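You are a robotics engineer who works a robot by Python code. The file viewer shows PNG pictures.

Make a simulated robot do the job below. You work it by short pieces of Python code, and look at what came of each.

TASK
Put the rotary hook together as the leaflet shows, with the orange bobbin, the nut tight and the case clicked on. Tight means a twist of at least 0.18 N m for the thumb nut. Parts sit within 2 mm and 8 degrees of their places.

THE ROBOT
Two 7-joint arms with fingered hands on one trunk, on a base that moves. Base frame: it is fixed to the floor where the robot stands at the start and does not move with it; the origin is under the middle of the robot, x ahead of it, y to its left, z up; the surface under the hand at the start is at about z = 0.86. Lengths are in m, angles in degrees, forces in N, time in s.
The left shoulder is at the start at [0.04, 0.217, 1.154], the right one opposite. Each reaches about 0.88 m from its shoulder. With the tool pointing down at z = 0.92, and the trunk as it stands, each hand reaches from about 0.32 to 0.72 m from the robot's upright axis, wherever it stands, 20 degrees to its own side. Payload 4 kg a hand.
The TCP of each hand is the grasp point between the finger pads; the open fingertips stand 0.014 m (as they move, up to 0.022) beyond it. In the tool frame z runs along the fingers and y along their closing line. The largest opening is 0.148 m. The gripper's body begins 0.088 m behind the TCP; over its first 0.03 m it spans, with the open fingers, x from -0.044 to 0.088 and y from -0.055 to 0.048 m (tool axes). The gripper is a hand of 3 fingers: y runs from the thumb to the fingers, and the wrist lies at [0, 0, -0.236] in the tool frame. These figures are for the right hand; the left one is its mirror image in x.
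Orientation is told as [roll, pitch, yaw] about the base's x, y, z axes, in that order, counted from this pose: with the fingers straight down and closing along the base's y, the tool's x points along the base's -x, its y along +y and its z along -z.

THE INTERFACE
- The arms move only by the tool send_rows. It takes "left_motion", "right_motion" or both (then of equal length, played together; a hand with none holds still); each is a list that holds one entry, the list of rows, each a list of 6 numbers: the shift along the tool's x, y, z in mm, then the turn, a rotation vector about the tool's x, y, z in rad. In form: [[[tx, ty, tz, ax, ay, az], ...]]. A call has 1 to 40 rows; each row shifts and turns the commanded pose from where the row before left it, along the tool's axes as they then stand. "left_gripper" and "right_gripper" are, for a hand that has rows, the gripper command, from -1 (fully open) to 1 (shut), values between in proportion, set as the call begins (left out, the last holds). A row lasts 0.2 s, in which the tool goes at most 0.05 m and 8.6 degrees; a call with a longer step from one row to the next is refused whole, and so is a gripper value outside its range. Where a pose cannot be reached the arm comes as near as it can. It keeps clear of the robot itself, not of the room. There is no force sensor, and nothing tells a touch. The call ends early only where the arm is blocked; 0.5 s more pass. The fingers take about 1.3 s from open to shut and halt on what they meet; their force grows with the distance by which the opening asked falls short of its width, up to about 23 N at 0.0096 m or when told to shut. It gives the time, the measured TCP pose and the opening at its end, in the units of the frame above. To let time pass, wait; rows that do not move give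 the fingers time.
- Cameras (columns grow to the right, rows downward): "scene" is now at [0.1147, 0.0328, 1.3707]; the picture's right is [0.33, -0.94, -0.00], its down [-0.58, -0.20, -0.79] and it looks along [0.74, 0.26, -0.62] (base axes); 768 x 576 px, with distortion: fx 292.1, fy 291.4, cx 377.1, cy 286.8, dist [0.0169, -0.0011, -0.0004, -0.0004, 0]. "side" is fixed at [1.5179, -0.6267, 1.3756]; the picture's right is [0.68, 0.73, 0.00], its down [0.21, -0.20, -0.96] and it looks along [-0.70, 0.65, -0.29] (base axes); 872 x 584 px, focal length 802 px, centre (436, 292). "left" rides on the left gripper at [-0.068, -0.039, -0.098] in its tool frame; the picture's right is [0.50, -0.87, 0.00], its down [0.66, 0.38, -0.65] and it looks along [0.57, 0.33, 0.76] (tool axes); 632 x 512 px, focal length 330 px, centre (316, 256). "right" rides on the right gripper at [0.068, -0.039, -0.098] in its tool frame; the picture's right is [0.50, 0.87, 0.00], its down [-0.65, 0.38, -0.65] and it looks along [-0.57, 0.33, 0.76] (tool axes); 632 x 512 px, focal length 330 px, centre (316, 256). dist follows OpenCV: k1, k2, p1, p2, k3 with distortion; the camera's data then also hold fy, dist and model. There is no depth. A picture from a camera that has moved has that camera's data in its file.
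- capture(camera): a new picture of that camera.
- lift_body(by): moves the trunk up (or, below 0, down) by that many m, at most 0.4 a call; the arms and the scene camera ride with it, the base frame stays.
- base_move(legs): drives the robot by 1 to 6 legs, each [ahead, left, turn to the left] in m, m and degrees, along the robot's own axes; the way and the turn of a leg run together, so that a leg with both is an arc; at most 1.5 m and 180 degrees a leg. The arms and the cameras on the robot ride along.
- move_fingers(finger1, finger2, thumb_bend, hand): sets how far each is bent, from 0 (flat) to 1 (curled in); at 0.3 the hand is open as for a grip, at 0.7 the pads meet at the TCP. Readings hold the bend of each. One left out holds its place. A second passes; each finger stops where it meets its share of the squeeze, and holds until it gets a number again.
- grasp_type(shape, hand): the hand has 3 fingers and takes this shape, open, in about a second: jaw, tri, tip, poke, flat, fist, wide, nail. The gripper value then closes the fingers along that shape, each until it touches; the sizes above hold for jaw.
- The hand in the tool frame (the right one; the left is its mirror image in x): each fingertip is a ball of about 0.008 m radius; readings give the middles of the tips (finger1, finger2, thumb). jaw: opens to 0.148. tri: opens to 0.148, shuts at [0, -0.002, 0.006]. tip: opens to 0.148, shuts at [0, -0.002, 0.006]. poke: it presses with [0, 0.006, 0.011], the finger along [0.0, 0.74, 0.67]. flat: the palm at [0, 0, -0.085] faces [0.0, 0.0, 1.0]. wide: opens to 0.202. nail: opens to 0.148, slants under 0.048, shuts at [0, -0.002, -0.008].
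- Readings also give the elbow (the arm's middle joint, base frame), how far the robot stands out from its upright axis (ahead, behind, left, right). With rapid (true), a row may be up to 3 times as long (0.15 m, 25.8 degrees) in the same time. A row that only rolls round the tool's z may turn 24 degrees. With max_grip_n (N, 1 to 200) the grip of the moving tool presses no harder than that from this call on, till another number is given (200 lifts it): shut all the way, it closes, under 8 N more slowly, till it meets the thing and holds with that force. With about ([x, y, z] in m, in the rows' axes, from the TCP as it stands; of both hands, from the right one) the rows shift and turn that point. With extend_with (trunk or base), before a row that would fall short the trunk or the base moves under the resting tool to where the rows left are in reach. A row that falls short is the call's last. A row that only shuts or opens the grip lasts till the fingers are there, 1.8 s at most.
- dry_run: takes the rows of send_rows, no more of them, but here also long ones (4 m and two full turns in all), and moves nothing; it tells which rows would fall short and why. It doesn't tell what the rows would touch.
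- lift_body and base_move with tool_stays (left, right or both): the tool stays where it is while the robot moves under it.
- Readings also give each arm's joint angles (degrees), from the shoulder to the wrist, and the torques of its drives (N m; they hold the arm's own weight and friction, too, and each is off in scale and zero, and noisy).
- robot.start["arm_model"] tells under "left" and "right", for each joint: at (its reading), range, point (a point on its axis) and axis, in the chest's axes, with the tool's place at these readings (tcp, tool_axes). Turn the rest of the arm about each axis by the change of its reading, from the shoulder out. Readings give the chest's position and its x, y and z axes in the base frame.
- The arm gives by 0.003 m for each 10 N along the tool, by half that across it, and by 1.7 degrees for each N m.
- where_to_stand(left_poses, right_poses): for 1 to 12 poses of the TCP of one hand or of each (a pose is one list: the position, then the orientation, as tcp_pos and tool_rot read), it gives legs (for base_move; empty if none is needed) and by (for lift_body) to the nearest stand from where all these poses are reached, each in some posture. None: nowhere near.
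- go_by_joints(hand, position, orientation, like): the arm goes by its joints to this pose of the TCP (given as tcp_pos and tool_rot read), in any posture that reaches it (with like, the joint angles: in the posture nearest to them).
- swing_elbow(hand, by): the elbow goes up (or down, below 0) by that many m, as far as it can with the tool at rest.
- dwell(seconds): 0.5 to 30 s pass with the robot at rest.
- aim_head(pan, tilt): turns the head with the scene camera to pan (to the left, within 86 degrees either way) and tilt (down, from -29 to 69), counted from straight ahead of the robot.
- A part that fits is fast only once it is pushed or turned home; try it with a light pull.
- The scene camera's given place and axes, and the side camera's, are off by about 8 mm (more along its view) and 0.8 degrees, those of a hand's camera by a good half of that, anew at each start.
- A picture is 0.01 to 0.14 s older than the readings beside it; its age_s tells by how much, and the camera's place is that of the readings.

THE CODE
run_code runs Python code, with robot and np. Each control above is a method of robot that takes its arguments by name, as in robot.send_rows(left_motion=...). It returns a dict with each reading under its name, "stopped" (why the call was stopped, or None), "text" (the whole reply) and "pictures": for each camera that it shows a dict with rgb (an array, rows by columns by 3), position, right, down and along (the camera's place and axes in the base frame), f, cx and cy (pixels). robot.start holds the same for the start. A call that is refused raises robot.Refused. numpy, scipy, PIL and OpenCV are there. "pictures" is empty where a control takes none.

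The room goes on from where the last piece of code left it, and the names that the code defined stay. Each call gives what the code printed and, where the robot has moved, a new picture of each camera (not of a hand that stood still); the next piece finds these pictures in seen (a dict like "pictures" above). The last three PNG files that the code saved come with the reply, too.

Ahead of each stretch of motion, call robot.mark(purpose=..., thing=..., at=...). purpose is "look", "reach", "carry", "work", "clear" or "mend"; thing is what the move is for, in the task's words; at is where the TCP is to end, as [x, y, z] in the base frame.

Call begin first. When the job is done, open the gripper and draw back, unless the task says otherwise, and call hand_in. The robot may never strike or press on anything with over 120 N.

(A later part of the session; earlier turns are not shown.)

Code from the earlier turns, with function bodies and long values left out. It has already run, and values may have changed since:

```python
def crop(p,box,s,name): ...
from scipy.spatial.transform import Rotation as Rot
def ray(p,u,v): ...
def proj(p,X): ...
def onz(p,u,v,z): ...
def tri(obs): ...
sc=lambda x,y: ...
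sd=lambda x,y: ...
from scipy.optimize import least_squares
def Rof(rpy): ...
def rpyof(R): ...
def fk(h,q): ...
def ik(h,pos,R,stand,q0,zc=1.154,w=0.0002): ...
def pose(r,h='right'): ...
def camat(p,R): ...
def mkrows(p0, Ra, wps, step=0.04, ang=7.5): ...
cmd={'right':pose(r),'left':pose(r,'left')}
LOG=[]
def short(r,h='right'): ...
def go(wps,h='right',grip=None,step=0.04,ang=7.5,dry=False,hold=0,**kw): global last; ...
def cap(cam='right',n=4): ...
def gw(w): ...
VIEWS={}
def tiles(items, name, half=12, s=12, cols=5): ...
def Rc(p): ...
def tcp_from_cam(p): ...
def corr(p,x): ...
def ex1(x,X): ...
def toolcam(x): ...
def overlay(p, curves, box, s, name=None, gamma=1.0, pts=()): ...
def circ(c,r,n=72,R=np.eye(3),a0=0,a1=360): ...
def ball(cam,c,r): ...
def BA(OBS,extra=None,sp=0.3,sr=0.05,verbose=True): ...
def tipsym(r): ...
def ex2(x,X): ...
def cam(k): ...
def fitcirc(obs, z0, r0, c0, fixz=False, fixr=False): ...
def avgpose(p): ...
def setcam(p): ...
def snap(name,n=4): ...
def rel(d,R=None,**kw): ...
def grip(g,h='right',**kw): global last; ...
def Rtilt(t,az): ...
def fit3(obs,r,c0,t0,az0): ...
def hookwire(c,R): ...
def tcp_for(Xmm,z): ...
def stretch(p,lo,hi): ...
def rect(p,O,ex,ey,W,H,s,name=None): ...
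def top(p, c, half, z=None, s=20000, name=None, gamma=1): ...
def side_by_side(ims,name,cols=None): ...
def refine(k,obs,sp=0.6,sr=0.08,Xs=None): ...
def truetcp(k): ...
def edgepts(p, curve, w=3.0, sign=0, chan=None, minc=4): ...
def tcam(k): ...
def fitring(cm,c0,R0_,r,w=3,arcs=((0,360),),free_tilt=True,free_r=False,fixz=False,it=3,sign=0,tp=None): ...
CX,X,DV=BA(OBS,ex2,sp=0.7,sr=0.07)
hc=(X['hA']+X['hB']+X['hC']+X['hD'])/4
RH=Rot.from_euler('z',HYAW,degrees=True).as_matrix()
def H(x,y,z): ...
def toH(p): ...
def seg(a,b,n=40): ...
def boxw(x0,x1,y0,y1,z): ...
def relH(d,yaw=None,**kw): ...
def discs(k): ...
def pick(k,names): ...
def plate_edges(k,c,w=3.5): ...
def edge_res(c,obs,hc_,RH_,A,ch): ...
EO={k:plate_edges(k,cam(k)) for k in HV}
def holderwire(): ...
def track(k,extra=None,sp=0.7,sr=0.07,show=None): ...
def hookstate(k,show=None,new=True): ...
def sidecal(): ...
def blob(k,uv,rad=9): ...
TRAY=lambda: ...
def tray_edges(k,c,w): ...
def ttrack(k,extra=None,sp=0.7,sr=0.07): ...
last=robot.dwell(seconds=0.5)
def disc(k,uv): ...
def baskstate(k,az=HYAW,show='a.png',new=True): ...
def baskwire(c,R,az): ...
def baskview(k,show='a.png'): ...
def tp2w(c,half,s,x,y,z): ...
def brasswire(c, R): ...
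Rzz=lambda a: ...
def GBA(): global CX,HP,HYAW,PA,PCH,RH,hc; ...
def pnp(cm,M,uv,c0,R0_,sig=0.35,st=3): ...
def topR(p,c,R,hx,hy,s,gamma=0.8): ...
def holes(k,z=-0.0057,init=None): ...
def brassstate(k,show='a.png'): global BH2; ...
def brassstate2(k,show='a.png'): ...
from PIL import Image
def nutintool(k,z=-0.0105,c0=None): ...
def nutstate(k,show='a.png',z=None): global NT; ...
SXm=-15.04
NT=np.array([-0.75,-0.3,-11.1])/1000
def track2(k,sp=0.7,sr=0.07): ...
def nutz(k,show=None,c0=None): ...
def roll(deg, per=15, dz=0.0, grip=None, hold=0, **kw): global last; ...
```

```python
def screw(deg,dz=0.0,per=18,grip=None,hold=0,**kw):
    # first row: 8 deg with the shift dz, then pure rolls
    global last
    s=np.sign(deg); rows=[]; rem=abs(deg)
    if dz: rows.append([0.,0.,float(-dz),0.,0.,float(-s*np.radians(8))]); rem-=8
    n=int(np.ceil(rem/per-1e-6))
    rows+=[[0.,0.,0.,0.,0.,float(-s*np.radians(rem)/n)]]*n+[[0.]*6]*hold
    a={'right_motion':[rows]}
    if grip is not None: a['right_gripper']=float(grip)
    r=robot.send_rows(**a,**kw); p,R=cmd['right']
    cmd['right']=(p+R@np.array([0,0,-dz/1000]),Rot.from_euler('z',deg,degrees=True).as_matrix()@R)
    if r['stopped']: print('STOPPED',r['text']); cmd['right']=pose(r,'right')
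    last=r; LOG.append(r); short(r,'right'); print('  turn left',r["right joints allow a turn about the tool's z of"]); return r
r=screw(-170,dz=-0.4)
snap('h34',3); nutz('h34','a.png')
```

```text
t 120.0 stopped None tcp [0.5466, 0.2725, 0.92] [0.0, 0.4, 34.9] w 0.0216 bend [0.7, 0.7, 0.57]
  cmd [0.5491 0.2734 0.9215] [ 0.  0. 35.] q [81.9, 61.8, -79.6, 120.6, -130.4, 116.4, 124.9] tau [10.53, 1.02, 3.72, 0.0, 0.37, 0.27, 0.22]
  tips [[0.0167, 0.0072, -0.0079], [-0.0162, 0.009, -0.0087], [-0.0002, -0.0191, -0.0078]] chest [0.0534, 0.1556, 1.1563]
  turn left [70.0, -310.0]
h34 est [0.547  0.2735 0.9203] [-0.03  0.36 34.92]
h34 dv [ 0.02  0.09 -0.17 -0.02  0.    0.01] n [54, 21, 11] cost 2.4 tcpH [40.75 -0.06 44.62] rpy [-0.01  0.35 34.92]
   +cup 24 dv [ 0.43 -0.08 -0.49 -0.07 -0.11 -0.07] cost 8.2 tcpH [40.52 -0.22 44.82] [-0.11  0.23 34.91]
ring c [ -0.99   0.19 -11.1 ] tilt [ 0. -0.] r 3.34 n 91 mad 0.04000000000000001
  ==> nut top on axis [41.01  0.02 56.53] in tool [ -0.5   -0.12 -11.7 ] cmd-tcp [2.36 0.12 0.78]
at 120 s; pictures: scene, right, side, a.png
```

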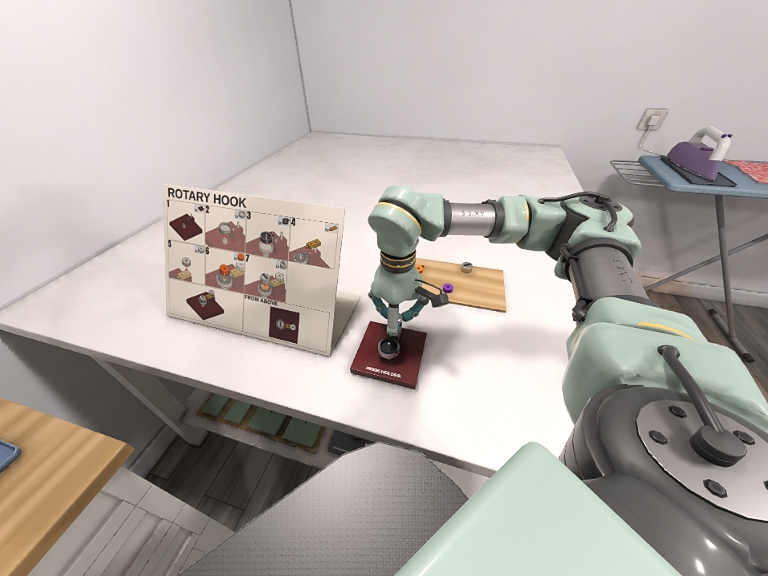

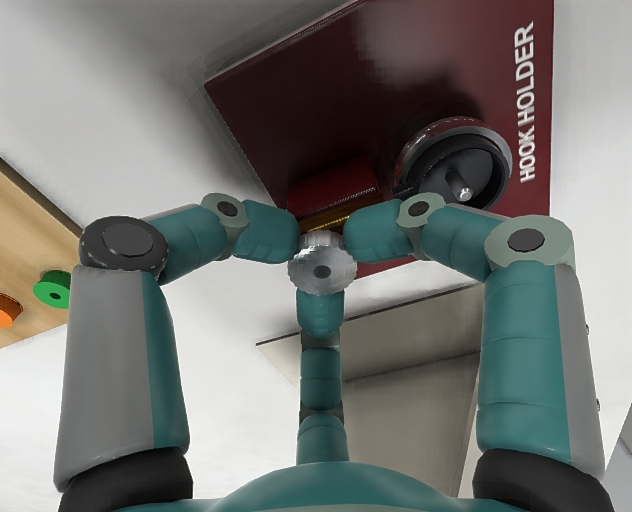

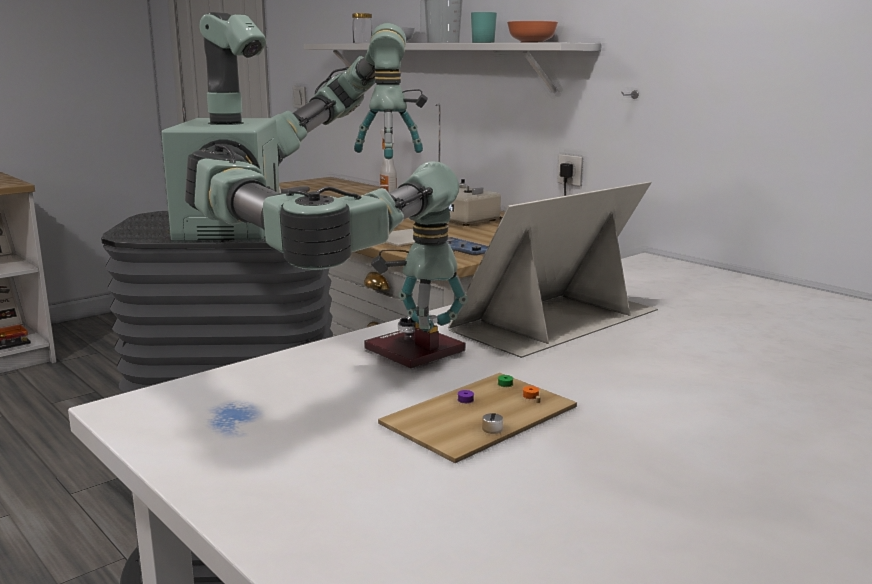

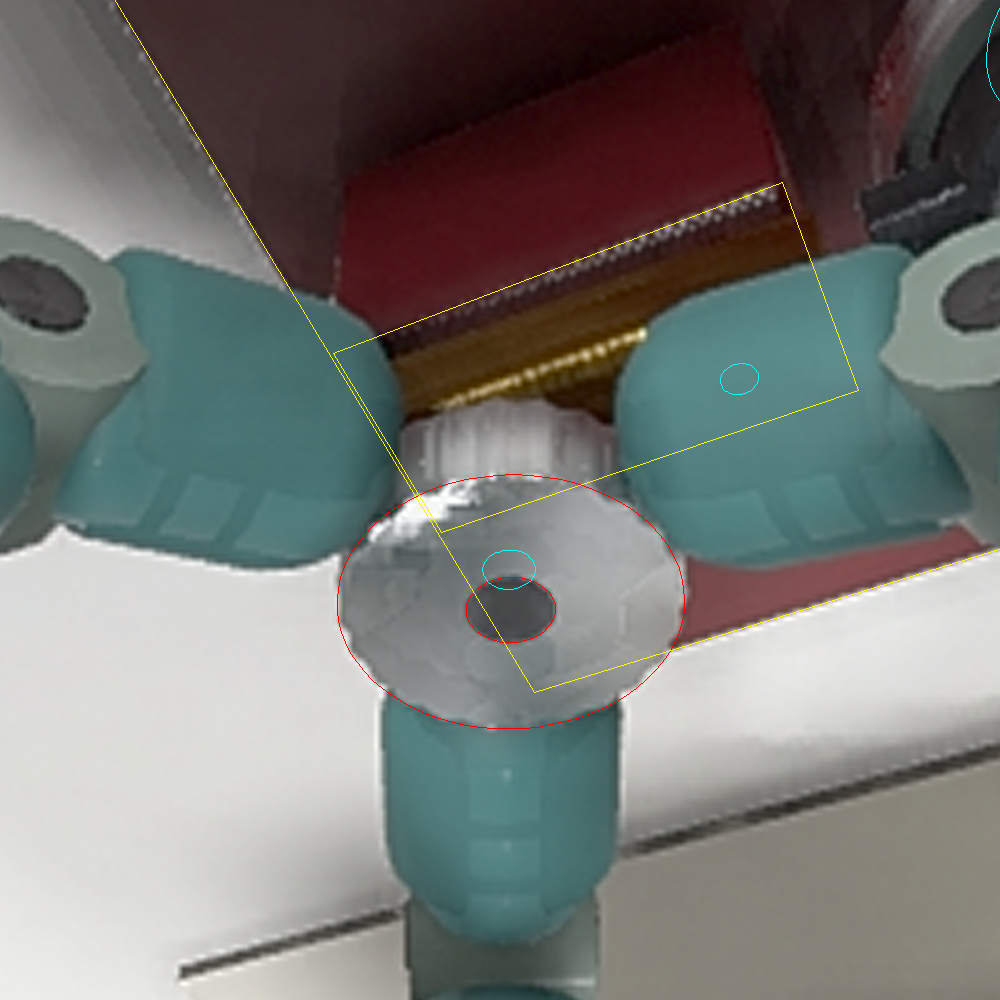

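```python
print(last['right_elbow'])
r=grip(gw(0.031))
r=screw(290,per=23)
snap('h35',3); nutz('h35','a.png'); print(last['right_elbow'])
```

```text
[0.6052, -0.0014, 1.1371]
t 121.1 stopped None tcp [0.5469, 0.2736, 0.9202] [0.0, 0.3, 35.0] w 0.0304 bend [0.67, 0.67, 0.55]
  cmd [0.5491 0.2734 0.9215] [ 0.  0. 35.] q [81.9, 61.8, -79.6, 120.6, -130.4, 116.3, 124.9] tau [11.04, 0.12, 3.89, -0.26, 0.11, -0.13, 0.13]
  tips [[0.0199, 0.0108, -0.0076], [-0.0195, 0.0113, -0.0079], [0.0005, -0.0241, -0.0074]] chest [0.0535, 0.1556, 1.1562]
t 124.3 stopped None tcp [0.5472, 0.2736, 0.9203] [-0.1, -0.1, -34.8] w 0.0307 bend [0.67, 0.67, 0.55]
  cmd [0.5491 0.2734 0.9215] [  0.   0. -35.] q [109.2, 60.0, -115.7, 120.7, -114.0, 92.7, -154.3] tau [11.65, -5.08, 3.72, -0.31, 0.27, -0.16, 0.13]
  tips [[0.0199, 0.0108, -0.0076], [-0.0205, 0.0121, -0.0086], [0.0005, -0.0241, -0.0074]] chest [0.0527, 0.1558, 1.1587]
  turn left [360.0, -20.0]
h35 est [0.5469 0.2732 0.9203] [ -0.11  -0.07 -34.75]
h35 dv [ 0.14 -0.25  0.08  0.01 -0.   -0.  ] n [41, 4, 40] cost 4.4 tcpH [40.56 -0.16 44.11] rpy [ -0.12  -0.06 -34.75]
   +cup 35 dv [ 0.14 -0.39 -0.07 -0.02 -0.01  0.  ] cost 5.4 tcpH [40.4  -0.16 44.17] [ -0.11  -0.09 -34.76]
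ring c [ -1.35   1.03 -11.1 ] tilt [-0. -0.] r 3.37 n 91 mad 0.046000000000000006
  ==> nut top on axis [41.07  0.01 56.33] in tool [ -0.48   0.49 -12.16] cmd-tcp [2.47 0.06 1.43]
[0.6029, 0.0056, 1.2162]
at 124 s; pictures: scene, right, side, a.png
```

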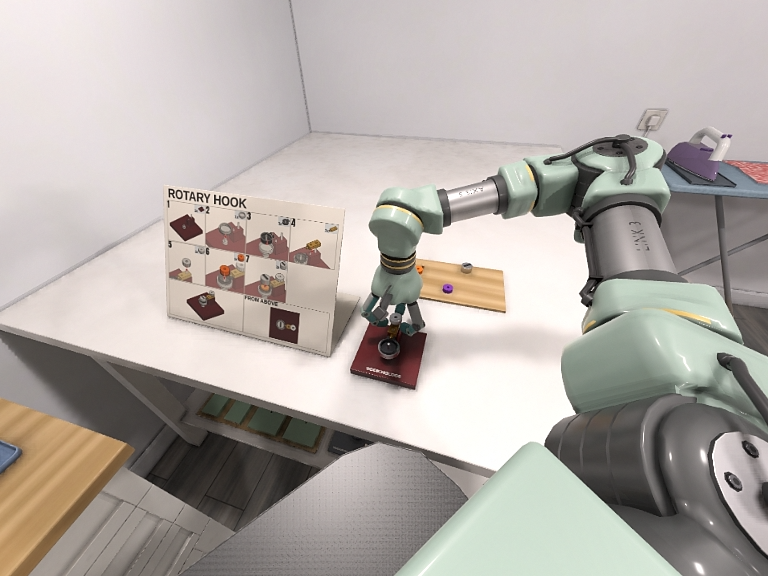

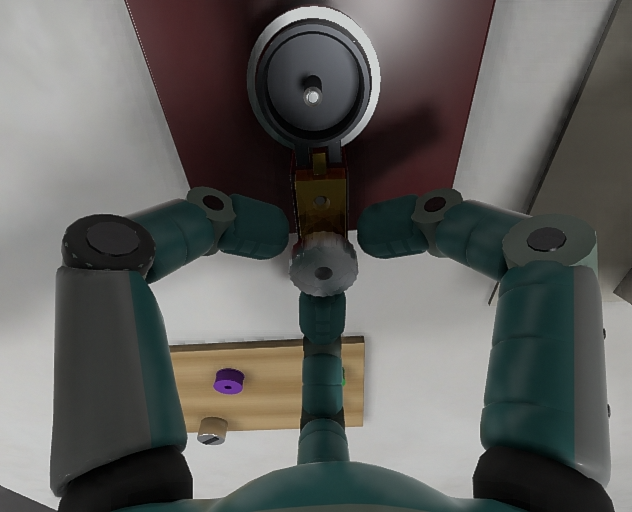

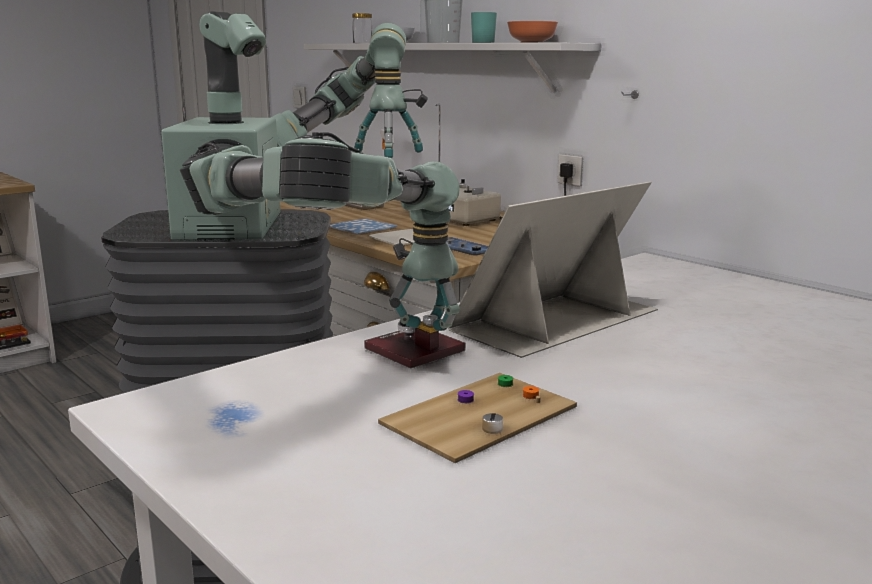

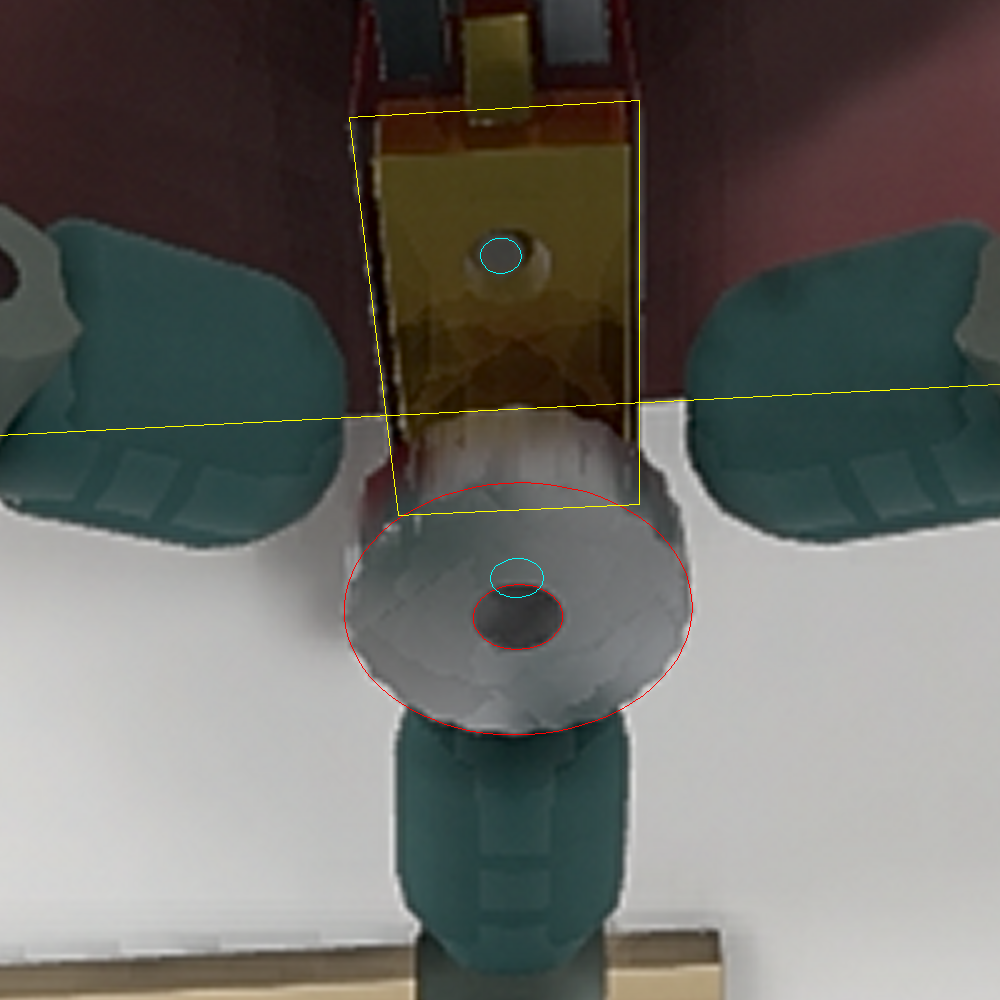

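```python
r=grip(gw(0.018),max_grip_n=8)
r=screw(-290,dz=-0.5,per=20)
snap('h36',3); nutz('h36','a.png'); print(last['right_elbow'])
```

```text
t 125.6 stopped None tcp [0.5472, 0.2737, 0.9201] [-0.1, -0.1, -34.8] w 0.0229 bend [0.7, 0.7, 0.57]
  cmd [0.5491 0.2734 0.9215] [  0.   0. -35.] q [109.2, 60.0, -115.7, 120.8, -114.1, 92.7, -154.2] tau [11.7, -4.3, 4.03, -0.49, 0.32, 0.04, 0.08]
  tips [[0.0156, 0.0084, -0.0098], [-0.0169, 0.0099, -0.0087], [-0.0005, -0.0195, -0.0094]] chest [0.0528, 0.1559, 1.1587]
t 129.4 stopped None tcp [0.5466, 0.2744, 0.9186] [0.1, 0.3, 35.1] w 0.0226 bend [0.7, 0.7, 0.57]
  cmd [0.5491 0.2734 0.921 ] [ 0.  0. 35.] q [82.8, 61.8, -80.6, 120.6, -129.9, 115.7, 125.2] tau [11.11, -0.48, 4.29, -0.27, 0.12, -0.46, 0.21]
  tips [[0.0156, 0.0084, -0.0098], [-0.0153, 0.0093, -0.009], [-0.0005, -0.0195, -0.0094]] chest [0.0527, 0.1544, 1.1563]
  turn left [70.0, -310.0]
h36 est [0.5463 0.2741 0.9195] [ 0.09  0.21 35.09]
h36 dv [-1.02 -0.4   0.19  0.01 -0.02 -0.  ] n [54, 21, 17] cost 3.1 tcpH [40.97 -0.05 43.1 ] rpy [ 0.07  0.21 35.08]
   +cup 21 dv [-0.46 -0.39 -0.04 -0.01 -0.17 -0.1 ] cost 8.0 tcpH [40.72 -0.06 43.3 ] [-0.08  0.11 35.05]
ring c [ -1.29   0.65 -11.1 ] tilt [0. 0.] r 3.37 n 91 mad 0.047
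  ==> nut top on axis [40.91  0.06 55.73] in tool [ -0.21  -0.03 -12.44] cmd-tcp [ 2.16 -0.04  1.8 ]
[0.6043, -0.0018, 1.1368]
at 129 s; pictures: scene, right, side, a.png
```

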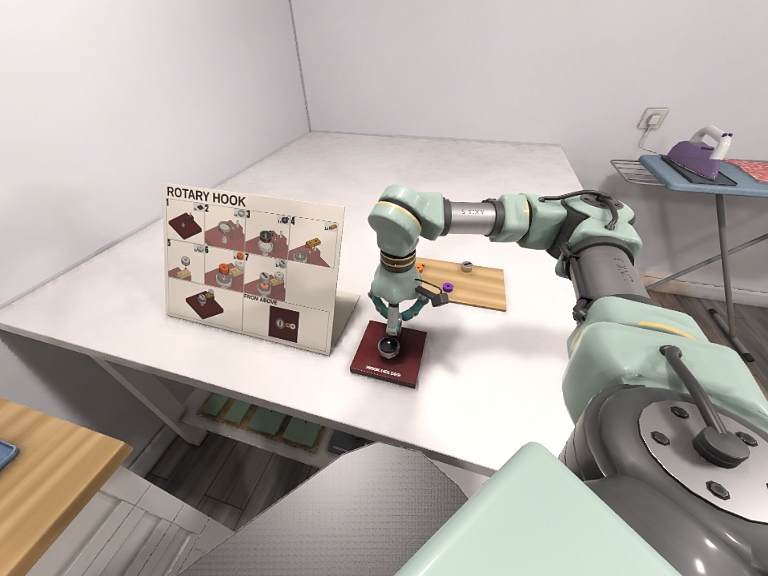

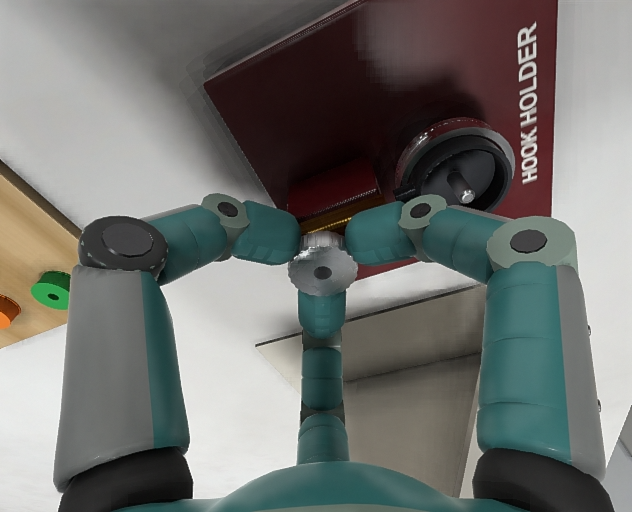

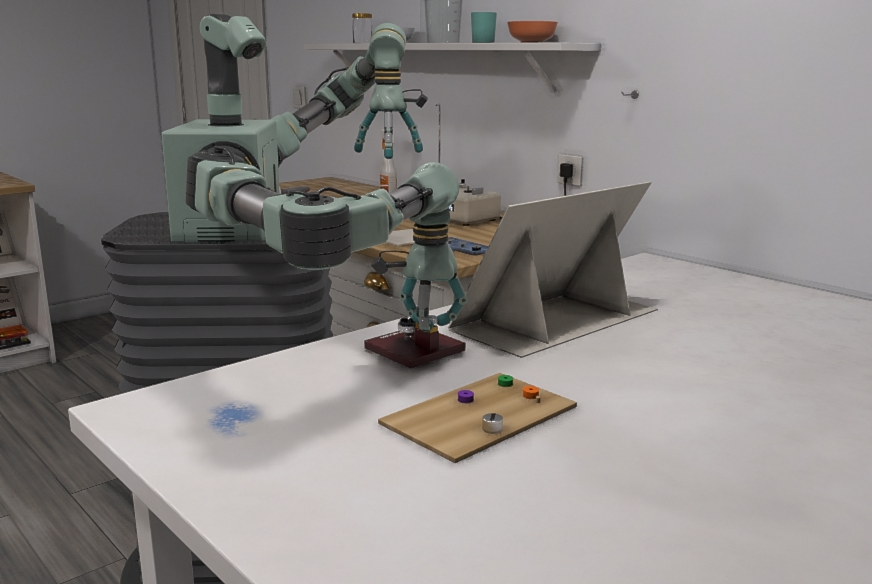

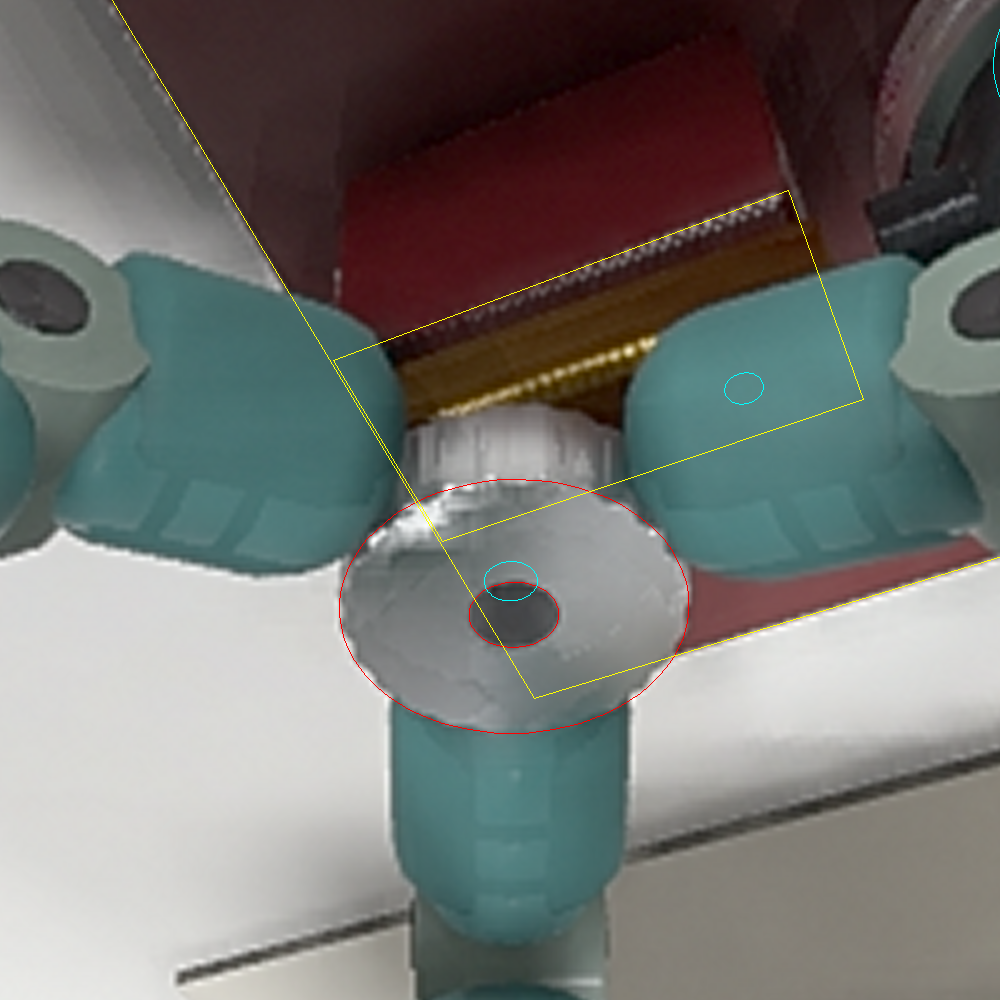

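```python
for zz in (39,40,41):
    out=[]
    for k in ('h27','h28','h35'):
        c,_,rr,pts=fitring(cam(k),H(21.02,0,zz),np.eye(3),0.0033,w=2,free_tilt=False,free_r=True,fixz=True); out.append(toH(c)[:2].round(2))
    print(zz,out)
overlay(cam('h35'),[(circ(H(21.02,0.3,40),0.0033),'red')],(290,170,350,230),16,'a.png',0.6)
overlay(cam('h27'),[(circ(H(21.02,0.3,40),0.0033),'red')],(270,190,330,250),16,'b.png',0.6)
```

```text
ring c [526.13 273.76 914.94] tilt [ 0. -0.] r 2.85 n 88 mad 0.119
ring c [527.91 274.35 914.94] tilt [ 0. -0.] r 3.37 n 85 mad 0.08600000000000001
ring c [528.19 274.39 914.94] tilt [-0.  0.] r 3.13 n 89 mad 0.121
39 [array([19.91, -0.15]), array([21.67,  0.47]), array([21.95,  0.51])]
ring c [526.78 274.06 915.94] tilt [ 0. -0.] r 2.83 n 88 mad 0.12
ring c [527.37 274.38 915.94] tilt [ 0. -0.] r 3.33 n 86 mad 0.09100000000000001
ring c [527.57 274.42 915.94] tilt [-0.  0.] r 3.1 n 89 mad 0.11699999999999999
40 [array([20.54,  0.16]), array([21.13,  0.49]), array([21.33,  0.53])]
ring c [527.42 274.35 916.94] tilt [ 0. -0.] r 2.81 n 88 mad 0.119
ring c [526.83 274.43 916.94] tilt [ 0. -0.] r 3.31 n 91 mad 0.084
ring c [526.95 274.45 916.94] tilt [-0.  0.] r 3.06 n 90 mad 0.12
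41 [array([21.18,  0.46]), array([20.59,  0.53]), array([20.71,  0.55])]
at 129 s; pictures: a.png, b.png
```

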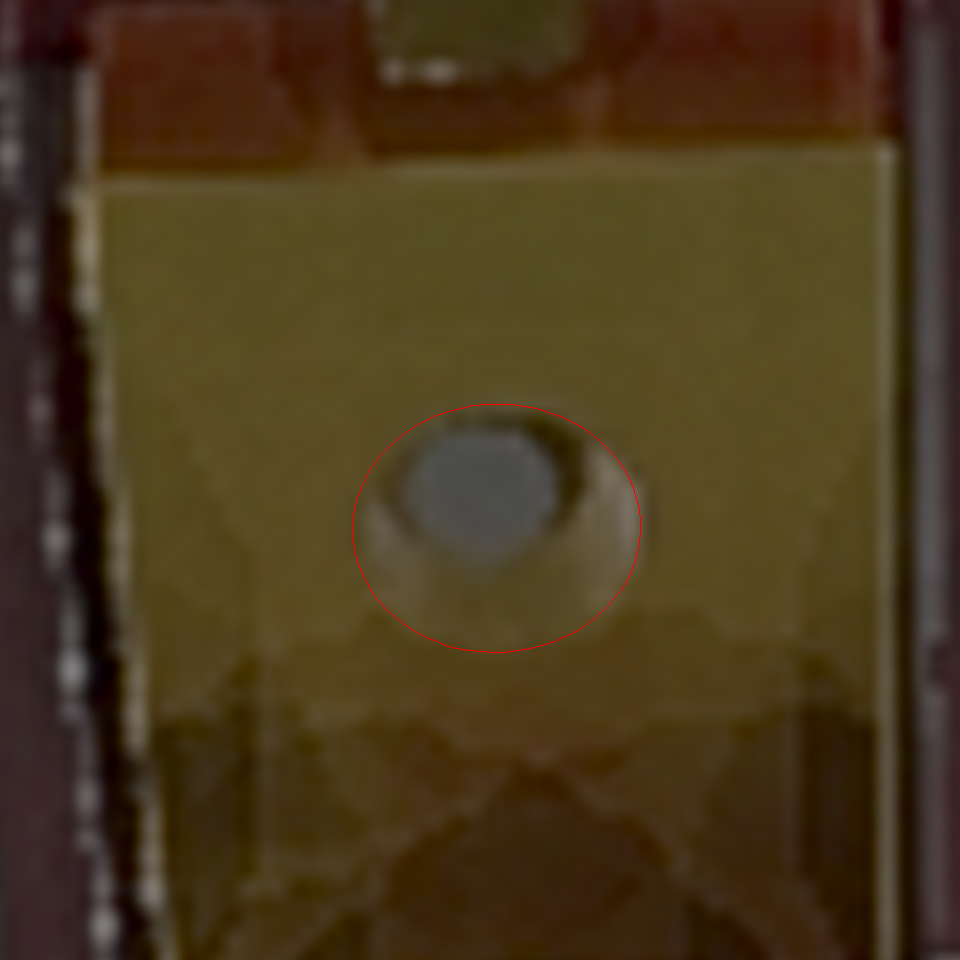

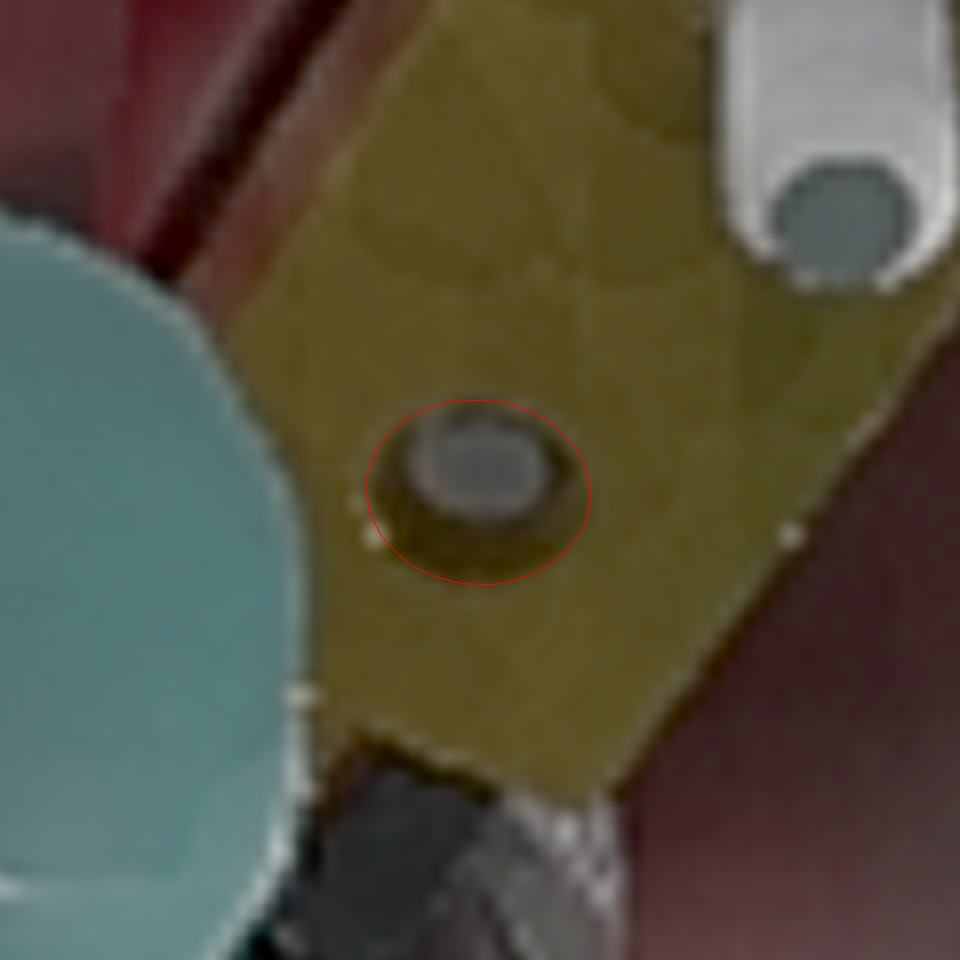

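```python
r=rel([0.0002,0,0.0011],grip=gw(0.031),hold=2)
r=screw(290,per=23)
snap('h37',3); nutz('h37')
r=grip(gw(0.018),max_grip_n=8)
r=screw(-145,per=20)
snap('h38',3); nutz('h38','a.png')
```

```text
t 130.3 stopped None tcp [0.547, 0.2723, 0.9214] [0.0, 0.3, 35.2] w 0.0288 bend [0.67, 0.67, 0.55]
  cmd [0.5493 0.2734 0.9221] [ 0.  0. 35.] q [83.1, 62.0, -80.5, 120.7, -129.7, 115.9, 124.9] tau [11.13, 0.69, 4.06, -0.03, 0.16, -0.1, 0.15]
  tips [[0.0202, 0.0119, -0.0081], [-0.0182, 0.0119, -0.0085], [0.0002, -0.0216, -0.0089]] chest [0.0526, 0.1546, 1.1564]
t 133.5 stopped None tcp [0.5464, 0.2726, 0.9191] [0.0, -0.1, -34.9] w 0.0304 bend [0.66, 0.67, 0.55]
  cmd [0.5493 0.2734 0.9221] [  0.   0. -35.] q [109.7, 59.9, -116.0, 120.9, -114.0, 92.7, -154.1] tau [11.04, -5.43, 3.97, -0.89, 0.22, -0.08, 0.09]
  tips [[0.0205, 0.0123, -0.0076], [-0.0197, 0.0111, -0.0075], [0.0002, -0.0244, -0.0081]] chest [0.0531, 0.1546, 1.1578]
  turn left [360.0, -20.0]
h37 est [0.5467 0.2725 0.9198] [ -0.09  -0.19 -34.91]
h37 dv [ 0.32  0.26 -0.17  0.    0.02 -0.01] n [40, 6, 39] cost 4.8 tcpH [40.61 -0.66 44.13] rpy [ -0.08  -0.19 -34.89]
   +cup 36 dv [ 0.36  0.17 -0.27 -0.02  0.   -0.02] cost 5.6 tcpH [40.52 -0.64 44.17] [ -0.08  -0.22 -34.9 ]
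ring c [ -0.36   0.94 -11.1 ] tilt [-0. -0.] r 3.31 n 91 mad 0.056999999999999995
  ==> nut top on axis [41.07 -0.02 55.52] in tool [ -0.16   0.81 -11.35] cmd-tcp [2.56 0.55 2.03]
t 134.7 stopped None tcp [0.5466, 0.2727, 0.9187] [0.0, -0.2, -35.1] w 0.0227 bend [0.7, 0.7, 0.57]
  cmd [0.5493 0.2734 0.9221] [  0.   0. -35.] q [109.6, 59.9, -116.0, 120.8, -114.0, 92.7, -153.9] tau [11.86, -4.68, 4.23, -0.62, 0.37, -0.03, 0.13]
  tips [[0.0169, 0.0083, -0.0093], [-0.0155, 0.0094, -0.0089], [-0.0005, -0.0182, -0.0088]] chest [0.0533, 0.1547, 1.1578]
t 136.8 stopped None tcp [0.5464, 0.2731, 0.9191] [0.1, -0.3, -179.9] w 0.0222 bend [0.7, 0.7, 0.57]
  cmd [0.5493 0.2734 0.9221] [  0.   0. 180.] q [96.4, 61.9, -98.6, 120.6, -121.4, 103.9, -13.9] tau [11.98, -2.12, 4.85, -0.47, -0.11, -0.06, 0.21]
  tips [[0.0163, 0.0091, -0.0084], [-0.0162, 0.0083, -0.0081], [-0.0005, -0.0186, -0.0088]] chest [0.0532, 0.1549, 1.1582]
  turn left [220.0, -160.0]
h38 est [0.547  0.2732 0.9196] [   0.14   -0.26 -179.9 ]
h38 dv [-0.28  0.07 -0.32  0.   -0.01 -0.  ] n [27, 40, 28] cost 1.6 tcpH [40.72  0.   43.94] rpy [   0.13   -0.26 -179.9 ]
ring c [ -0.04   0.36 -11.1 ] tilt [ 0. -0.] r 3.34 n 89 mad 0.065
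  ==> nut top on axis [41.12 -0.08 55.53] in tool [  0.35   0.11 -11.59] cmd-tcp [ 2.36 -0.1   2.26]
at 137 s; pictures: scene, right, side, a.png
```

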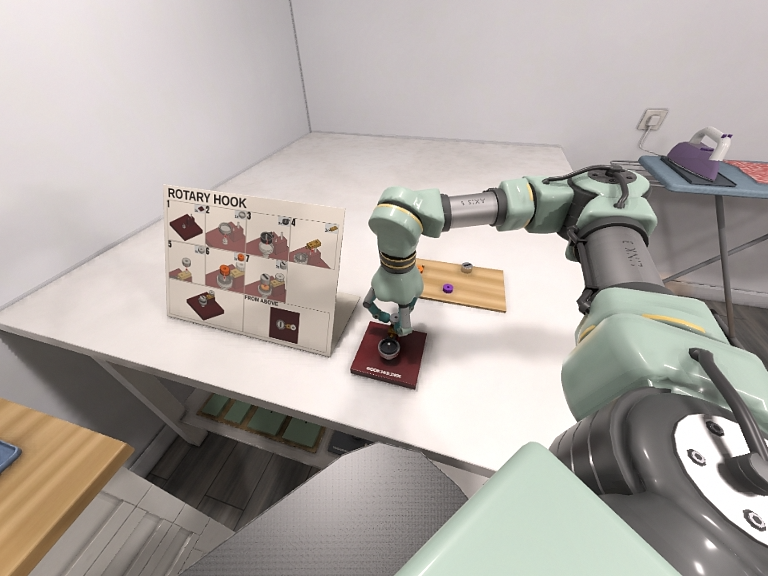

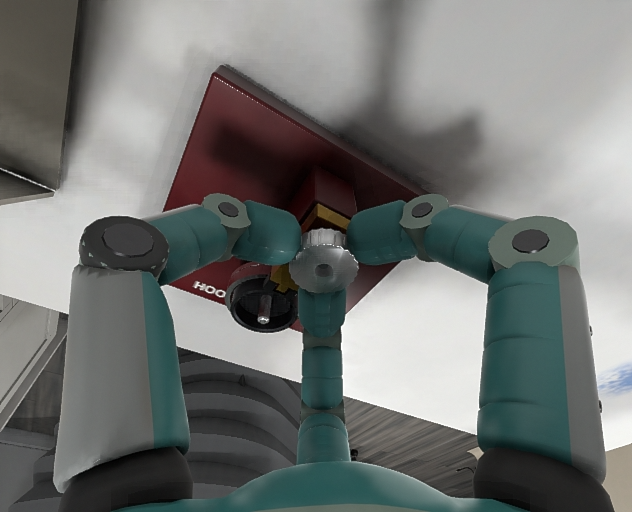

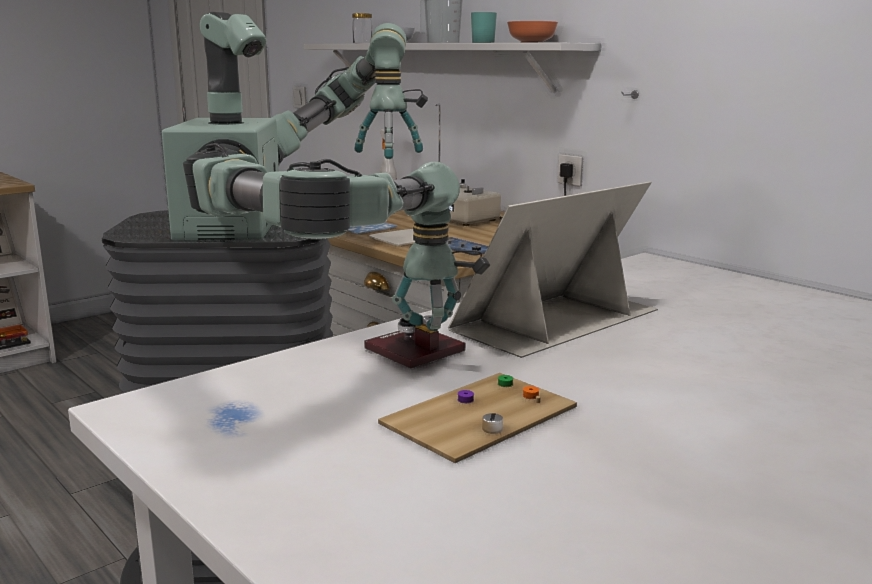

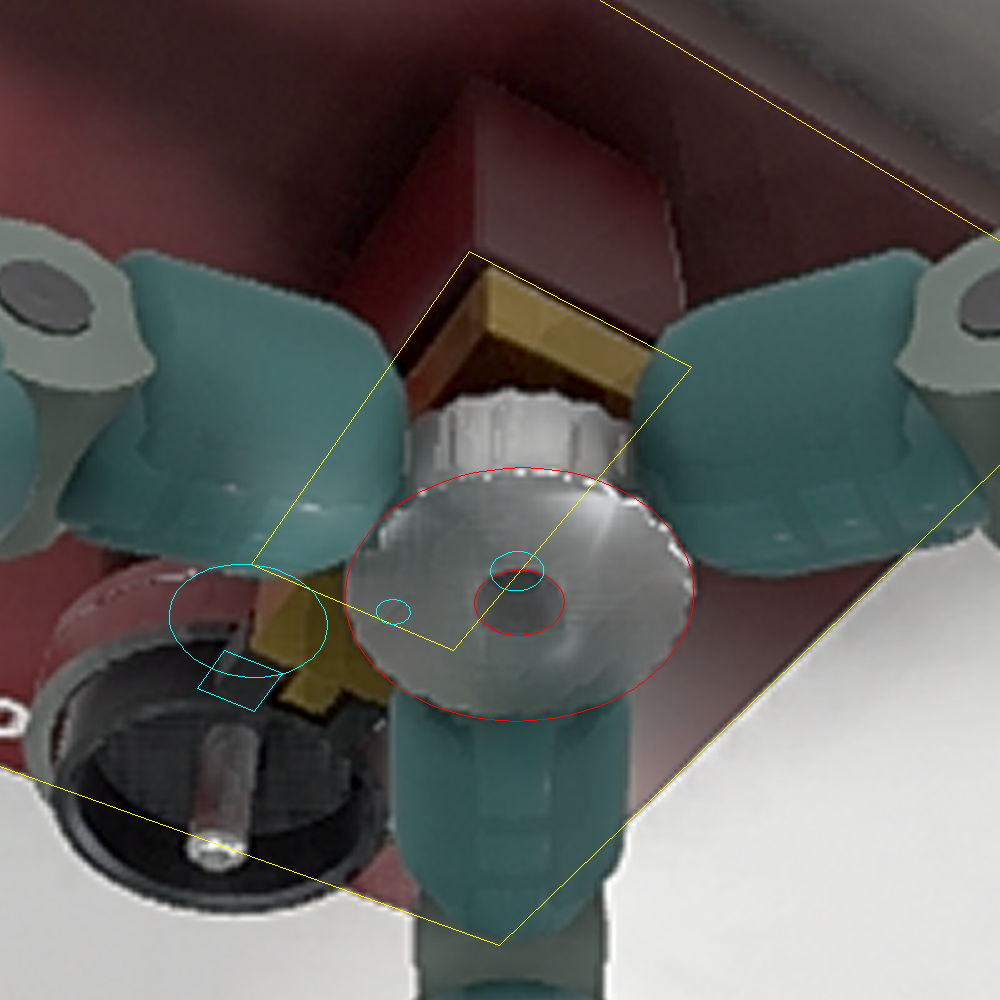

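```python
def tau7(): return last['right_joint torques'][6]
r=screw(-75,per=19)
snap('h39',3); nutz('h39')
if tau7()<0.28 and abs(DV['h39'][3:]).max()<0.3:
    r=screw(-70,per=18)
    snap('h40',3); nutz('h40','a.png')
```

```text
t 138.5 stopped None tcp [0.5485, 0.2735, 0.9211] [0.3, 0.1, 105.2] w 0.0222 bend [0.7, 0.7, 0.57]
  cmd [0.5493 0.2734 0.9221] [  0.   0. 105.] q [88.2, 62.1, -88.6, 120.6, -126.3, 109.9, 58.1] tau [12.53, -1.17, 4.84, -0.4, 0.09, -0.19, 0.14]
  tips [[0.0163, 0.0091, -0.0084], [-0.0162, 0.0083, -0.0081], [0.0003, -0.0195, -0.0076]] chest [0.0517, 0.1548, 1.163]
  turn left [140.0, -240.0]
h39 est [0.5479 0.2736 0.9206] [  0.21   0.12 105.2 ]
h39 dv [ 0.1   0.11  0.79 -0.01  0.05 -0.03] n [22, 30, 56] cost 9.7 tcpH [41.09  0.32 44.16] rpy [  0.22   0.12 105.26]
   +cup 13 dv [ 0.05  0.2   0.81  0.02  0.06 -0.01] cost 17.1 tcpH [41.08  0.37 44.17] [  0.23   0.15 105.24]
ring c [  0.43   0.17 -11.1 ] tilt [-0.  0.] r 3.3 n 91 mad 0.042
  ==> nut top on axis [41.05 -0.03 55.23] in tool [  0.4    0.19 -11.06] cmd-tcp [ 1.99 -0.47  2.03]
t 139.9 stopped None tcp [0.5486, 0.2738, 0.9212] [0.0, 0.2, 35.0] w 0.022 bend [0.7, 0.7, 0.57]
  cmd [0.5493 0.2734 0.9221] [ 0.  0. 35.] q [79.3, 61.4, -77.0, 120.6, -132.3, 117.8, 124.1] tau [12.24, 0.41, 4.51, -0.15, 0.26, -0.09, 0.28]
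  tips [[0.0163, 0.0091, -0.0084], [-0.0162, 0.0083, -0.0081], [0.0003, -0.0195, -0.0076]] chest [0.0521, 0.1546, 1.163]
  turn left [70.0, -310.0]
h40 est [0.5485 0.2742 0.9208] [-0.06  0.19 35.01]
h40 dv [ 0.84 -0.97 -0.26  0.01  0.02  0.01] n [54, 22, 21] cost 3.5 tcpH [41.06  0.17 44.41] rpy [-0.05  0.21 35.02]
   +cup 23 dv [ 1.13 -0.88 -0.32  0.02 -0.05 -0.03] cost 7.3 tcpH [40.94  0.24 44.5 ] [-0.12  0.18 35.01]
ring c [  0.67  -0.53 -11.1 ] tilt [-0. -0.] r 3.3 n 91 mad 0.041
  ==> nut top on axis [40.96  0.04 54.92] in tool [  0.13  -0.19 -10.42] cmd-tcp [ 2.13 -0.33  1.7 ]
at 140 s; pictures: scene, right, side, a.png
```

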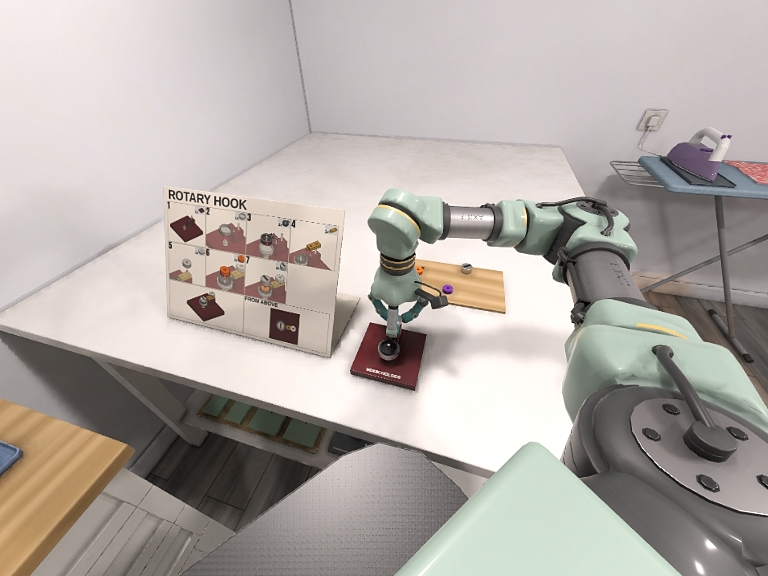

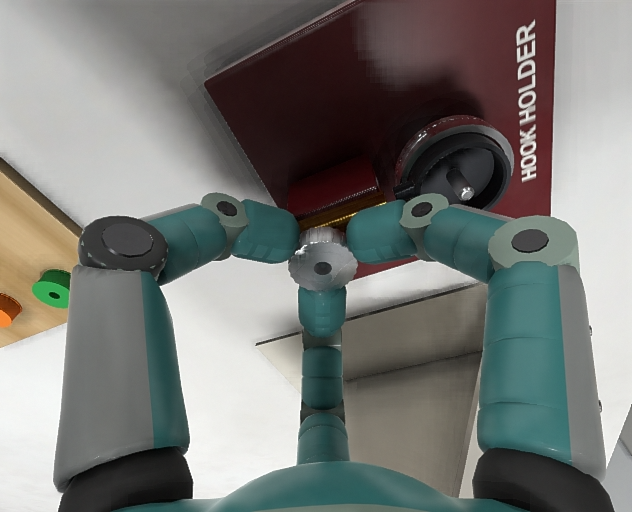

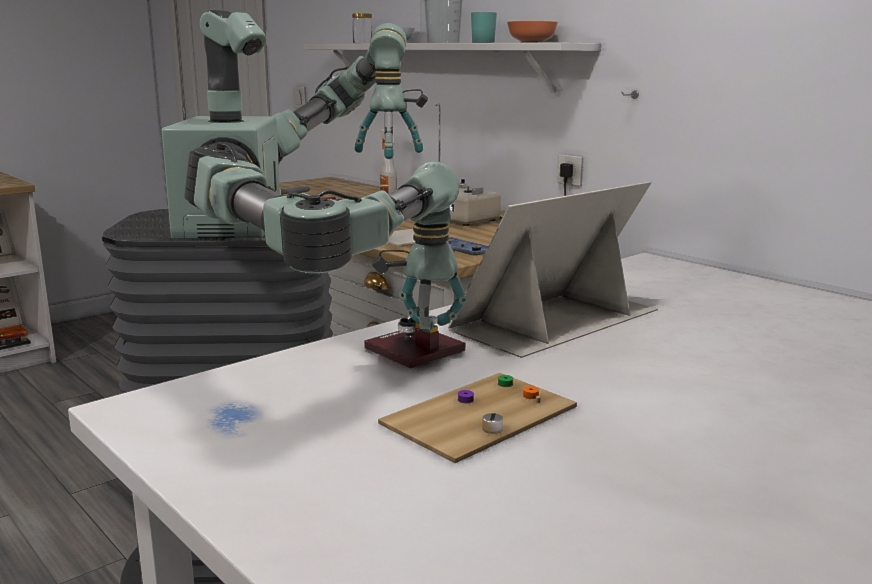

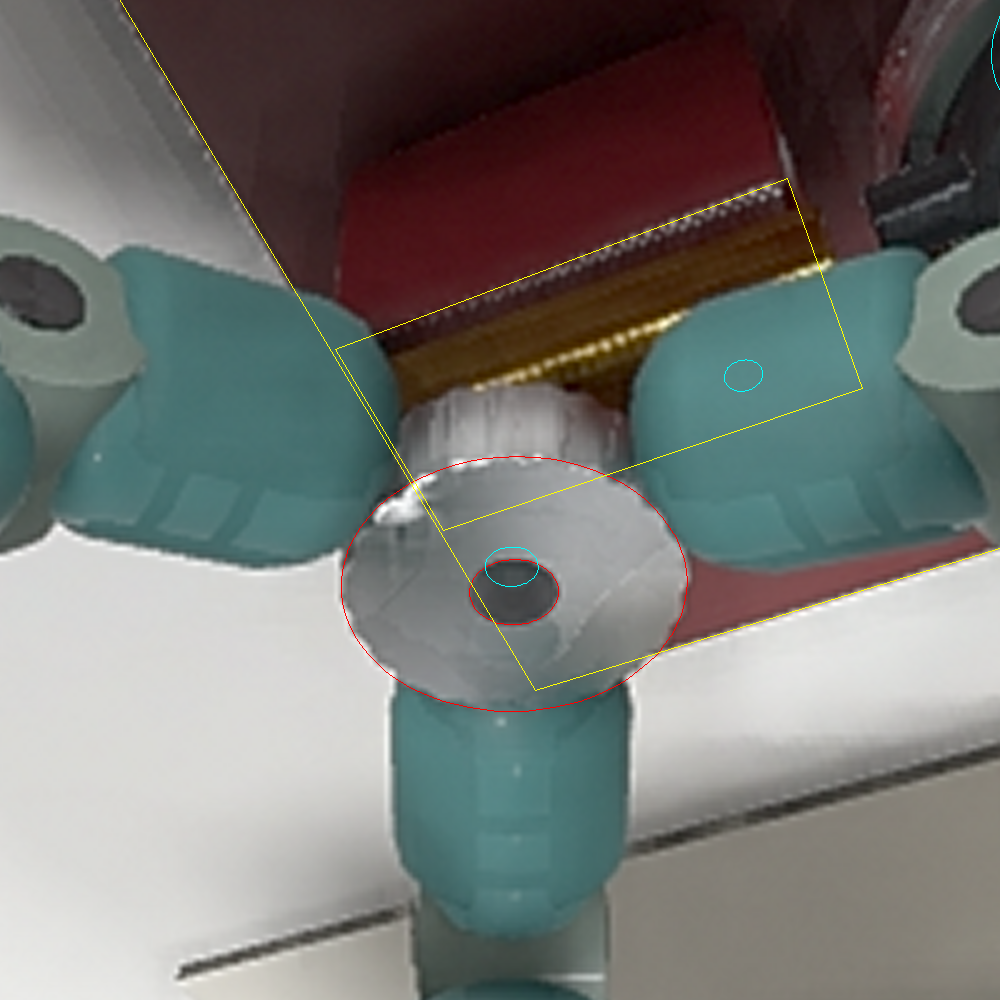

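```python
def taus(n=10):
    T=[];Y=[]
    for i in range(n):
        r=robot.capture(camera='side')
        if 'right_joint torques' not in r: print(r.keys()); return
        T.append(r['right_joint torques']); Y.append(r['right_tool_rot'][2])
    T=np.array(T); print('tau7',T[:,6].round(2),'mean',T.mean(0).round(3),'yaw',np.round(Y,2),'t',r['time']); return T.mean(0)
taus(6)
print([ (round(l['time']),l['right_joint torques'][6]) for l in LOG[-30:]])
```

```text
dict_keys(['stopped', 'text', 'taken', 'pictures'])
[(89, 0.14), (90, 0.07), (94, 0.12), (95, 0.24), (96, 0.13), (97, 0.17), (98, 0.17), (99, 0.16), (100, 0.14), (104, 0.19), (105, 0.12), (107, 0.12), (108, 0.12), (111, 0.15), (113, 0.2), (114, 0.21), (114, 0.2), (115, 0.12), (117, 0.21), (120, 0.22), (121, 0.13), (124, 0.13), (126, 0.08), (129, 0.21), (130, 0.15), (134, 0.09), (135, 0.13), (137, 0.21), (138, 0.14), (140, 0.28)]
at 140 s; pictures: none, as the robot has not moved
```

```python
r=screw(-35,per=12)
snap('h41',3); nutz('h41','a.png'); print(last['right_elbow'])
def knurl(keys,name='b.png'):
    ims=[]
    for k in keys:
        im=Image.fromarray(np.clip(VIEWS[k]['rgb'],0,255).astype(np.uint8)).crop((280,220,366,302)).resize((516,492),Image.BICUBIC); ims.append(im)
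    W=Image.new('RGB',(516*len(ims),492))
    for i,im in enumerate(ims): W.paste(im,(516*i,0))
    W.save(name)
knurl(['h39','h40','h41'])
```

```text
t 141.2 stopped None tcp [0.5486, 0.2739, 0.921] [-0.3, 0.1, 0.1] w 0.0218 bend [0.7, 0.7, 0.57]
  cmd [0.5493 0.2734 0.9221] [0. 0. 0.] q [74.5, 60.7, -70.8, 120.6, -136.0, 122.5, 156.2] tau [12.06, 0.9, 4.93, 0.05, 0.3, -0.36, 0.12]
  tips [[0.0163, 0.0091, -0.0084], [-0.0162, 0.0083, -0.0081], [0.0003, -0.0195, -0.0076]] chest [0.0521, 0.1546, 1.163]
  turn left [40.0, -340.0]
h41 est [0.5484 0.2735 0.9208] [-0.24  0.08  0.04]
h41 dv [ 0.9  -0.99  0.04  0.01  0.03 -0.03] n [17, 42, 12, 37] cost 3.0 tcpH [40.98  0.47 44.12] rpy [-0.25  0.09  0.08]
   +cup 33 dv [ 1.47 -1.02 -0.12 -0.   -0.13 -0.07] cost 6.6 tcpH [40.8   0.59 44.23] [-0.37  0.01  0.01]
ring c [  0.32  -0.71 -11.1 ] tilt [0. 0.] r 3.3 n 91 mad 0.043000000000000003
  ==> nut top on axis [40.93  0.22 54.79] in tool [ -0.12  -0.44 -10.55] cmd-tcp [ 2.27 -0.69  1.97]
[0.6052, 0.0019, 1.1191]
at 141 s; pictures: scene, right, side, a.png, b.png
```

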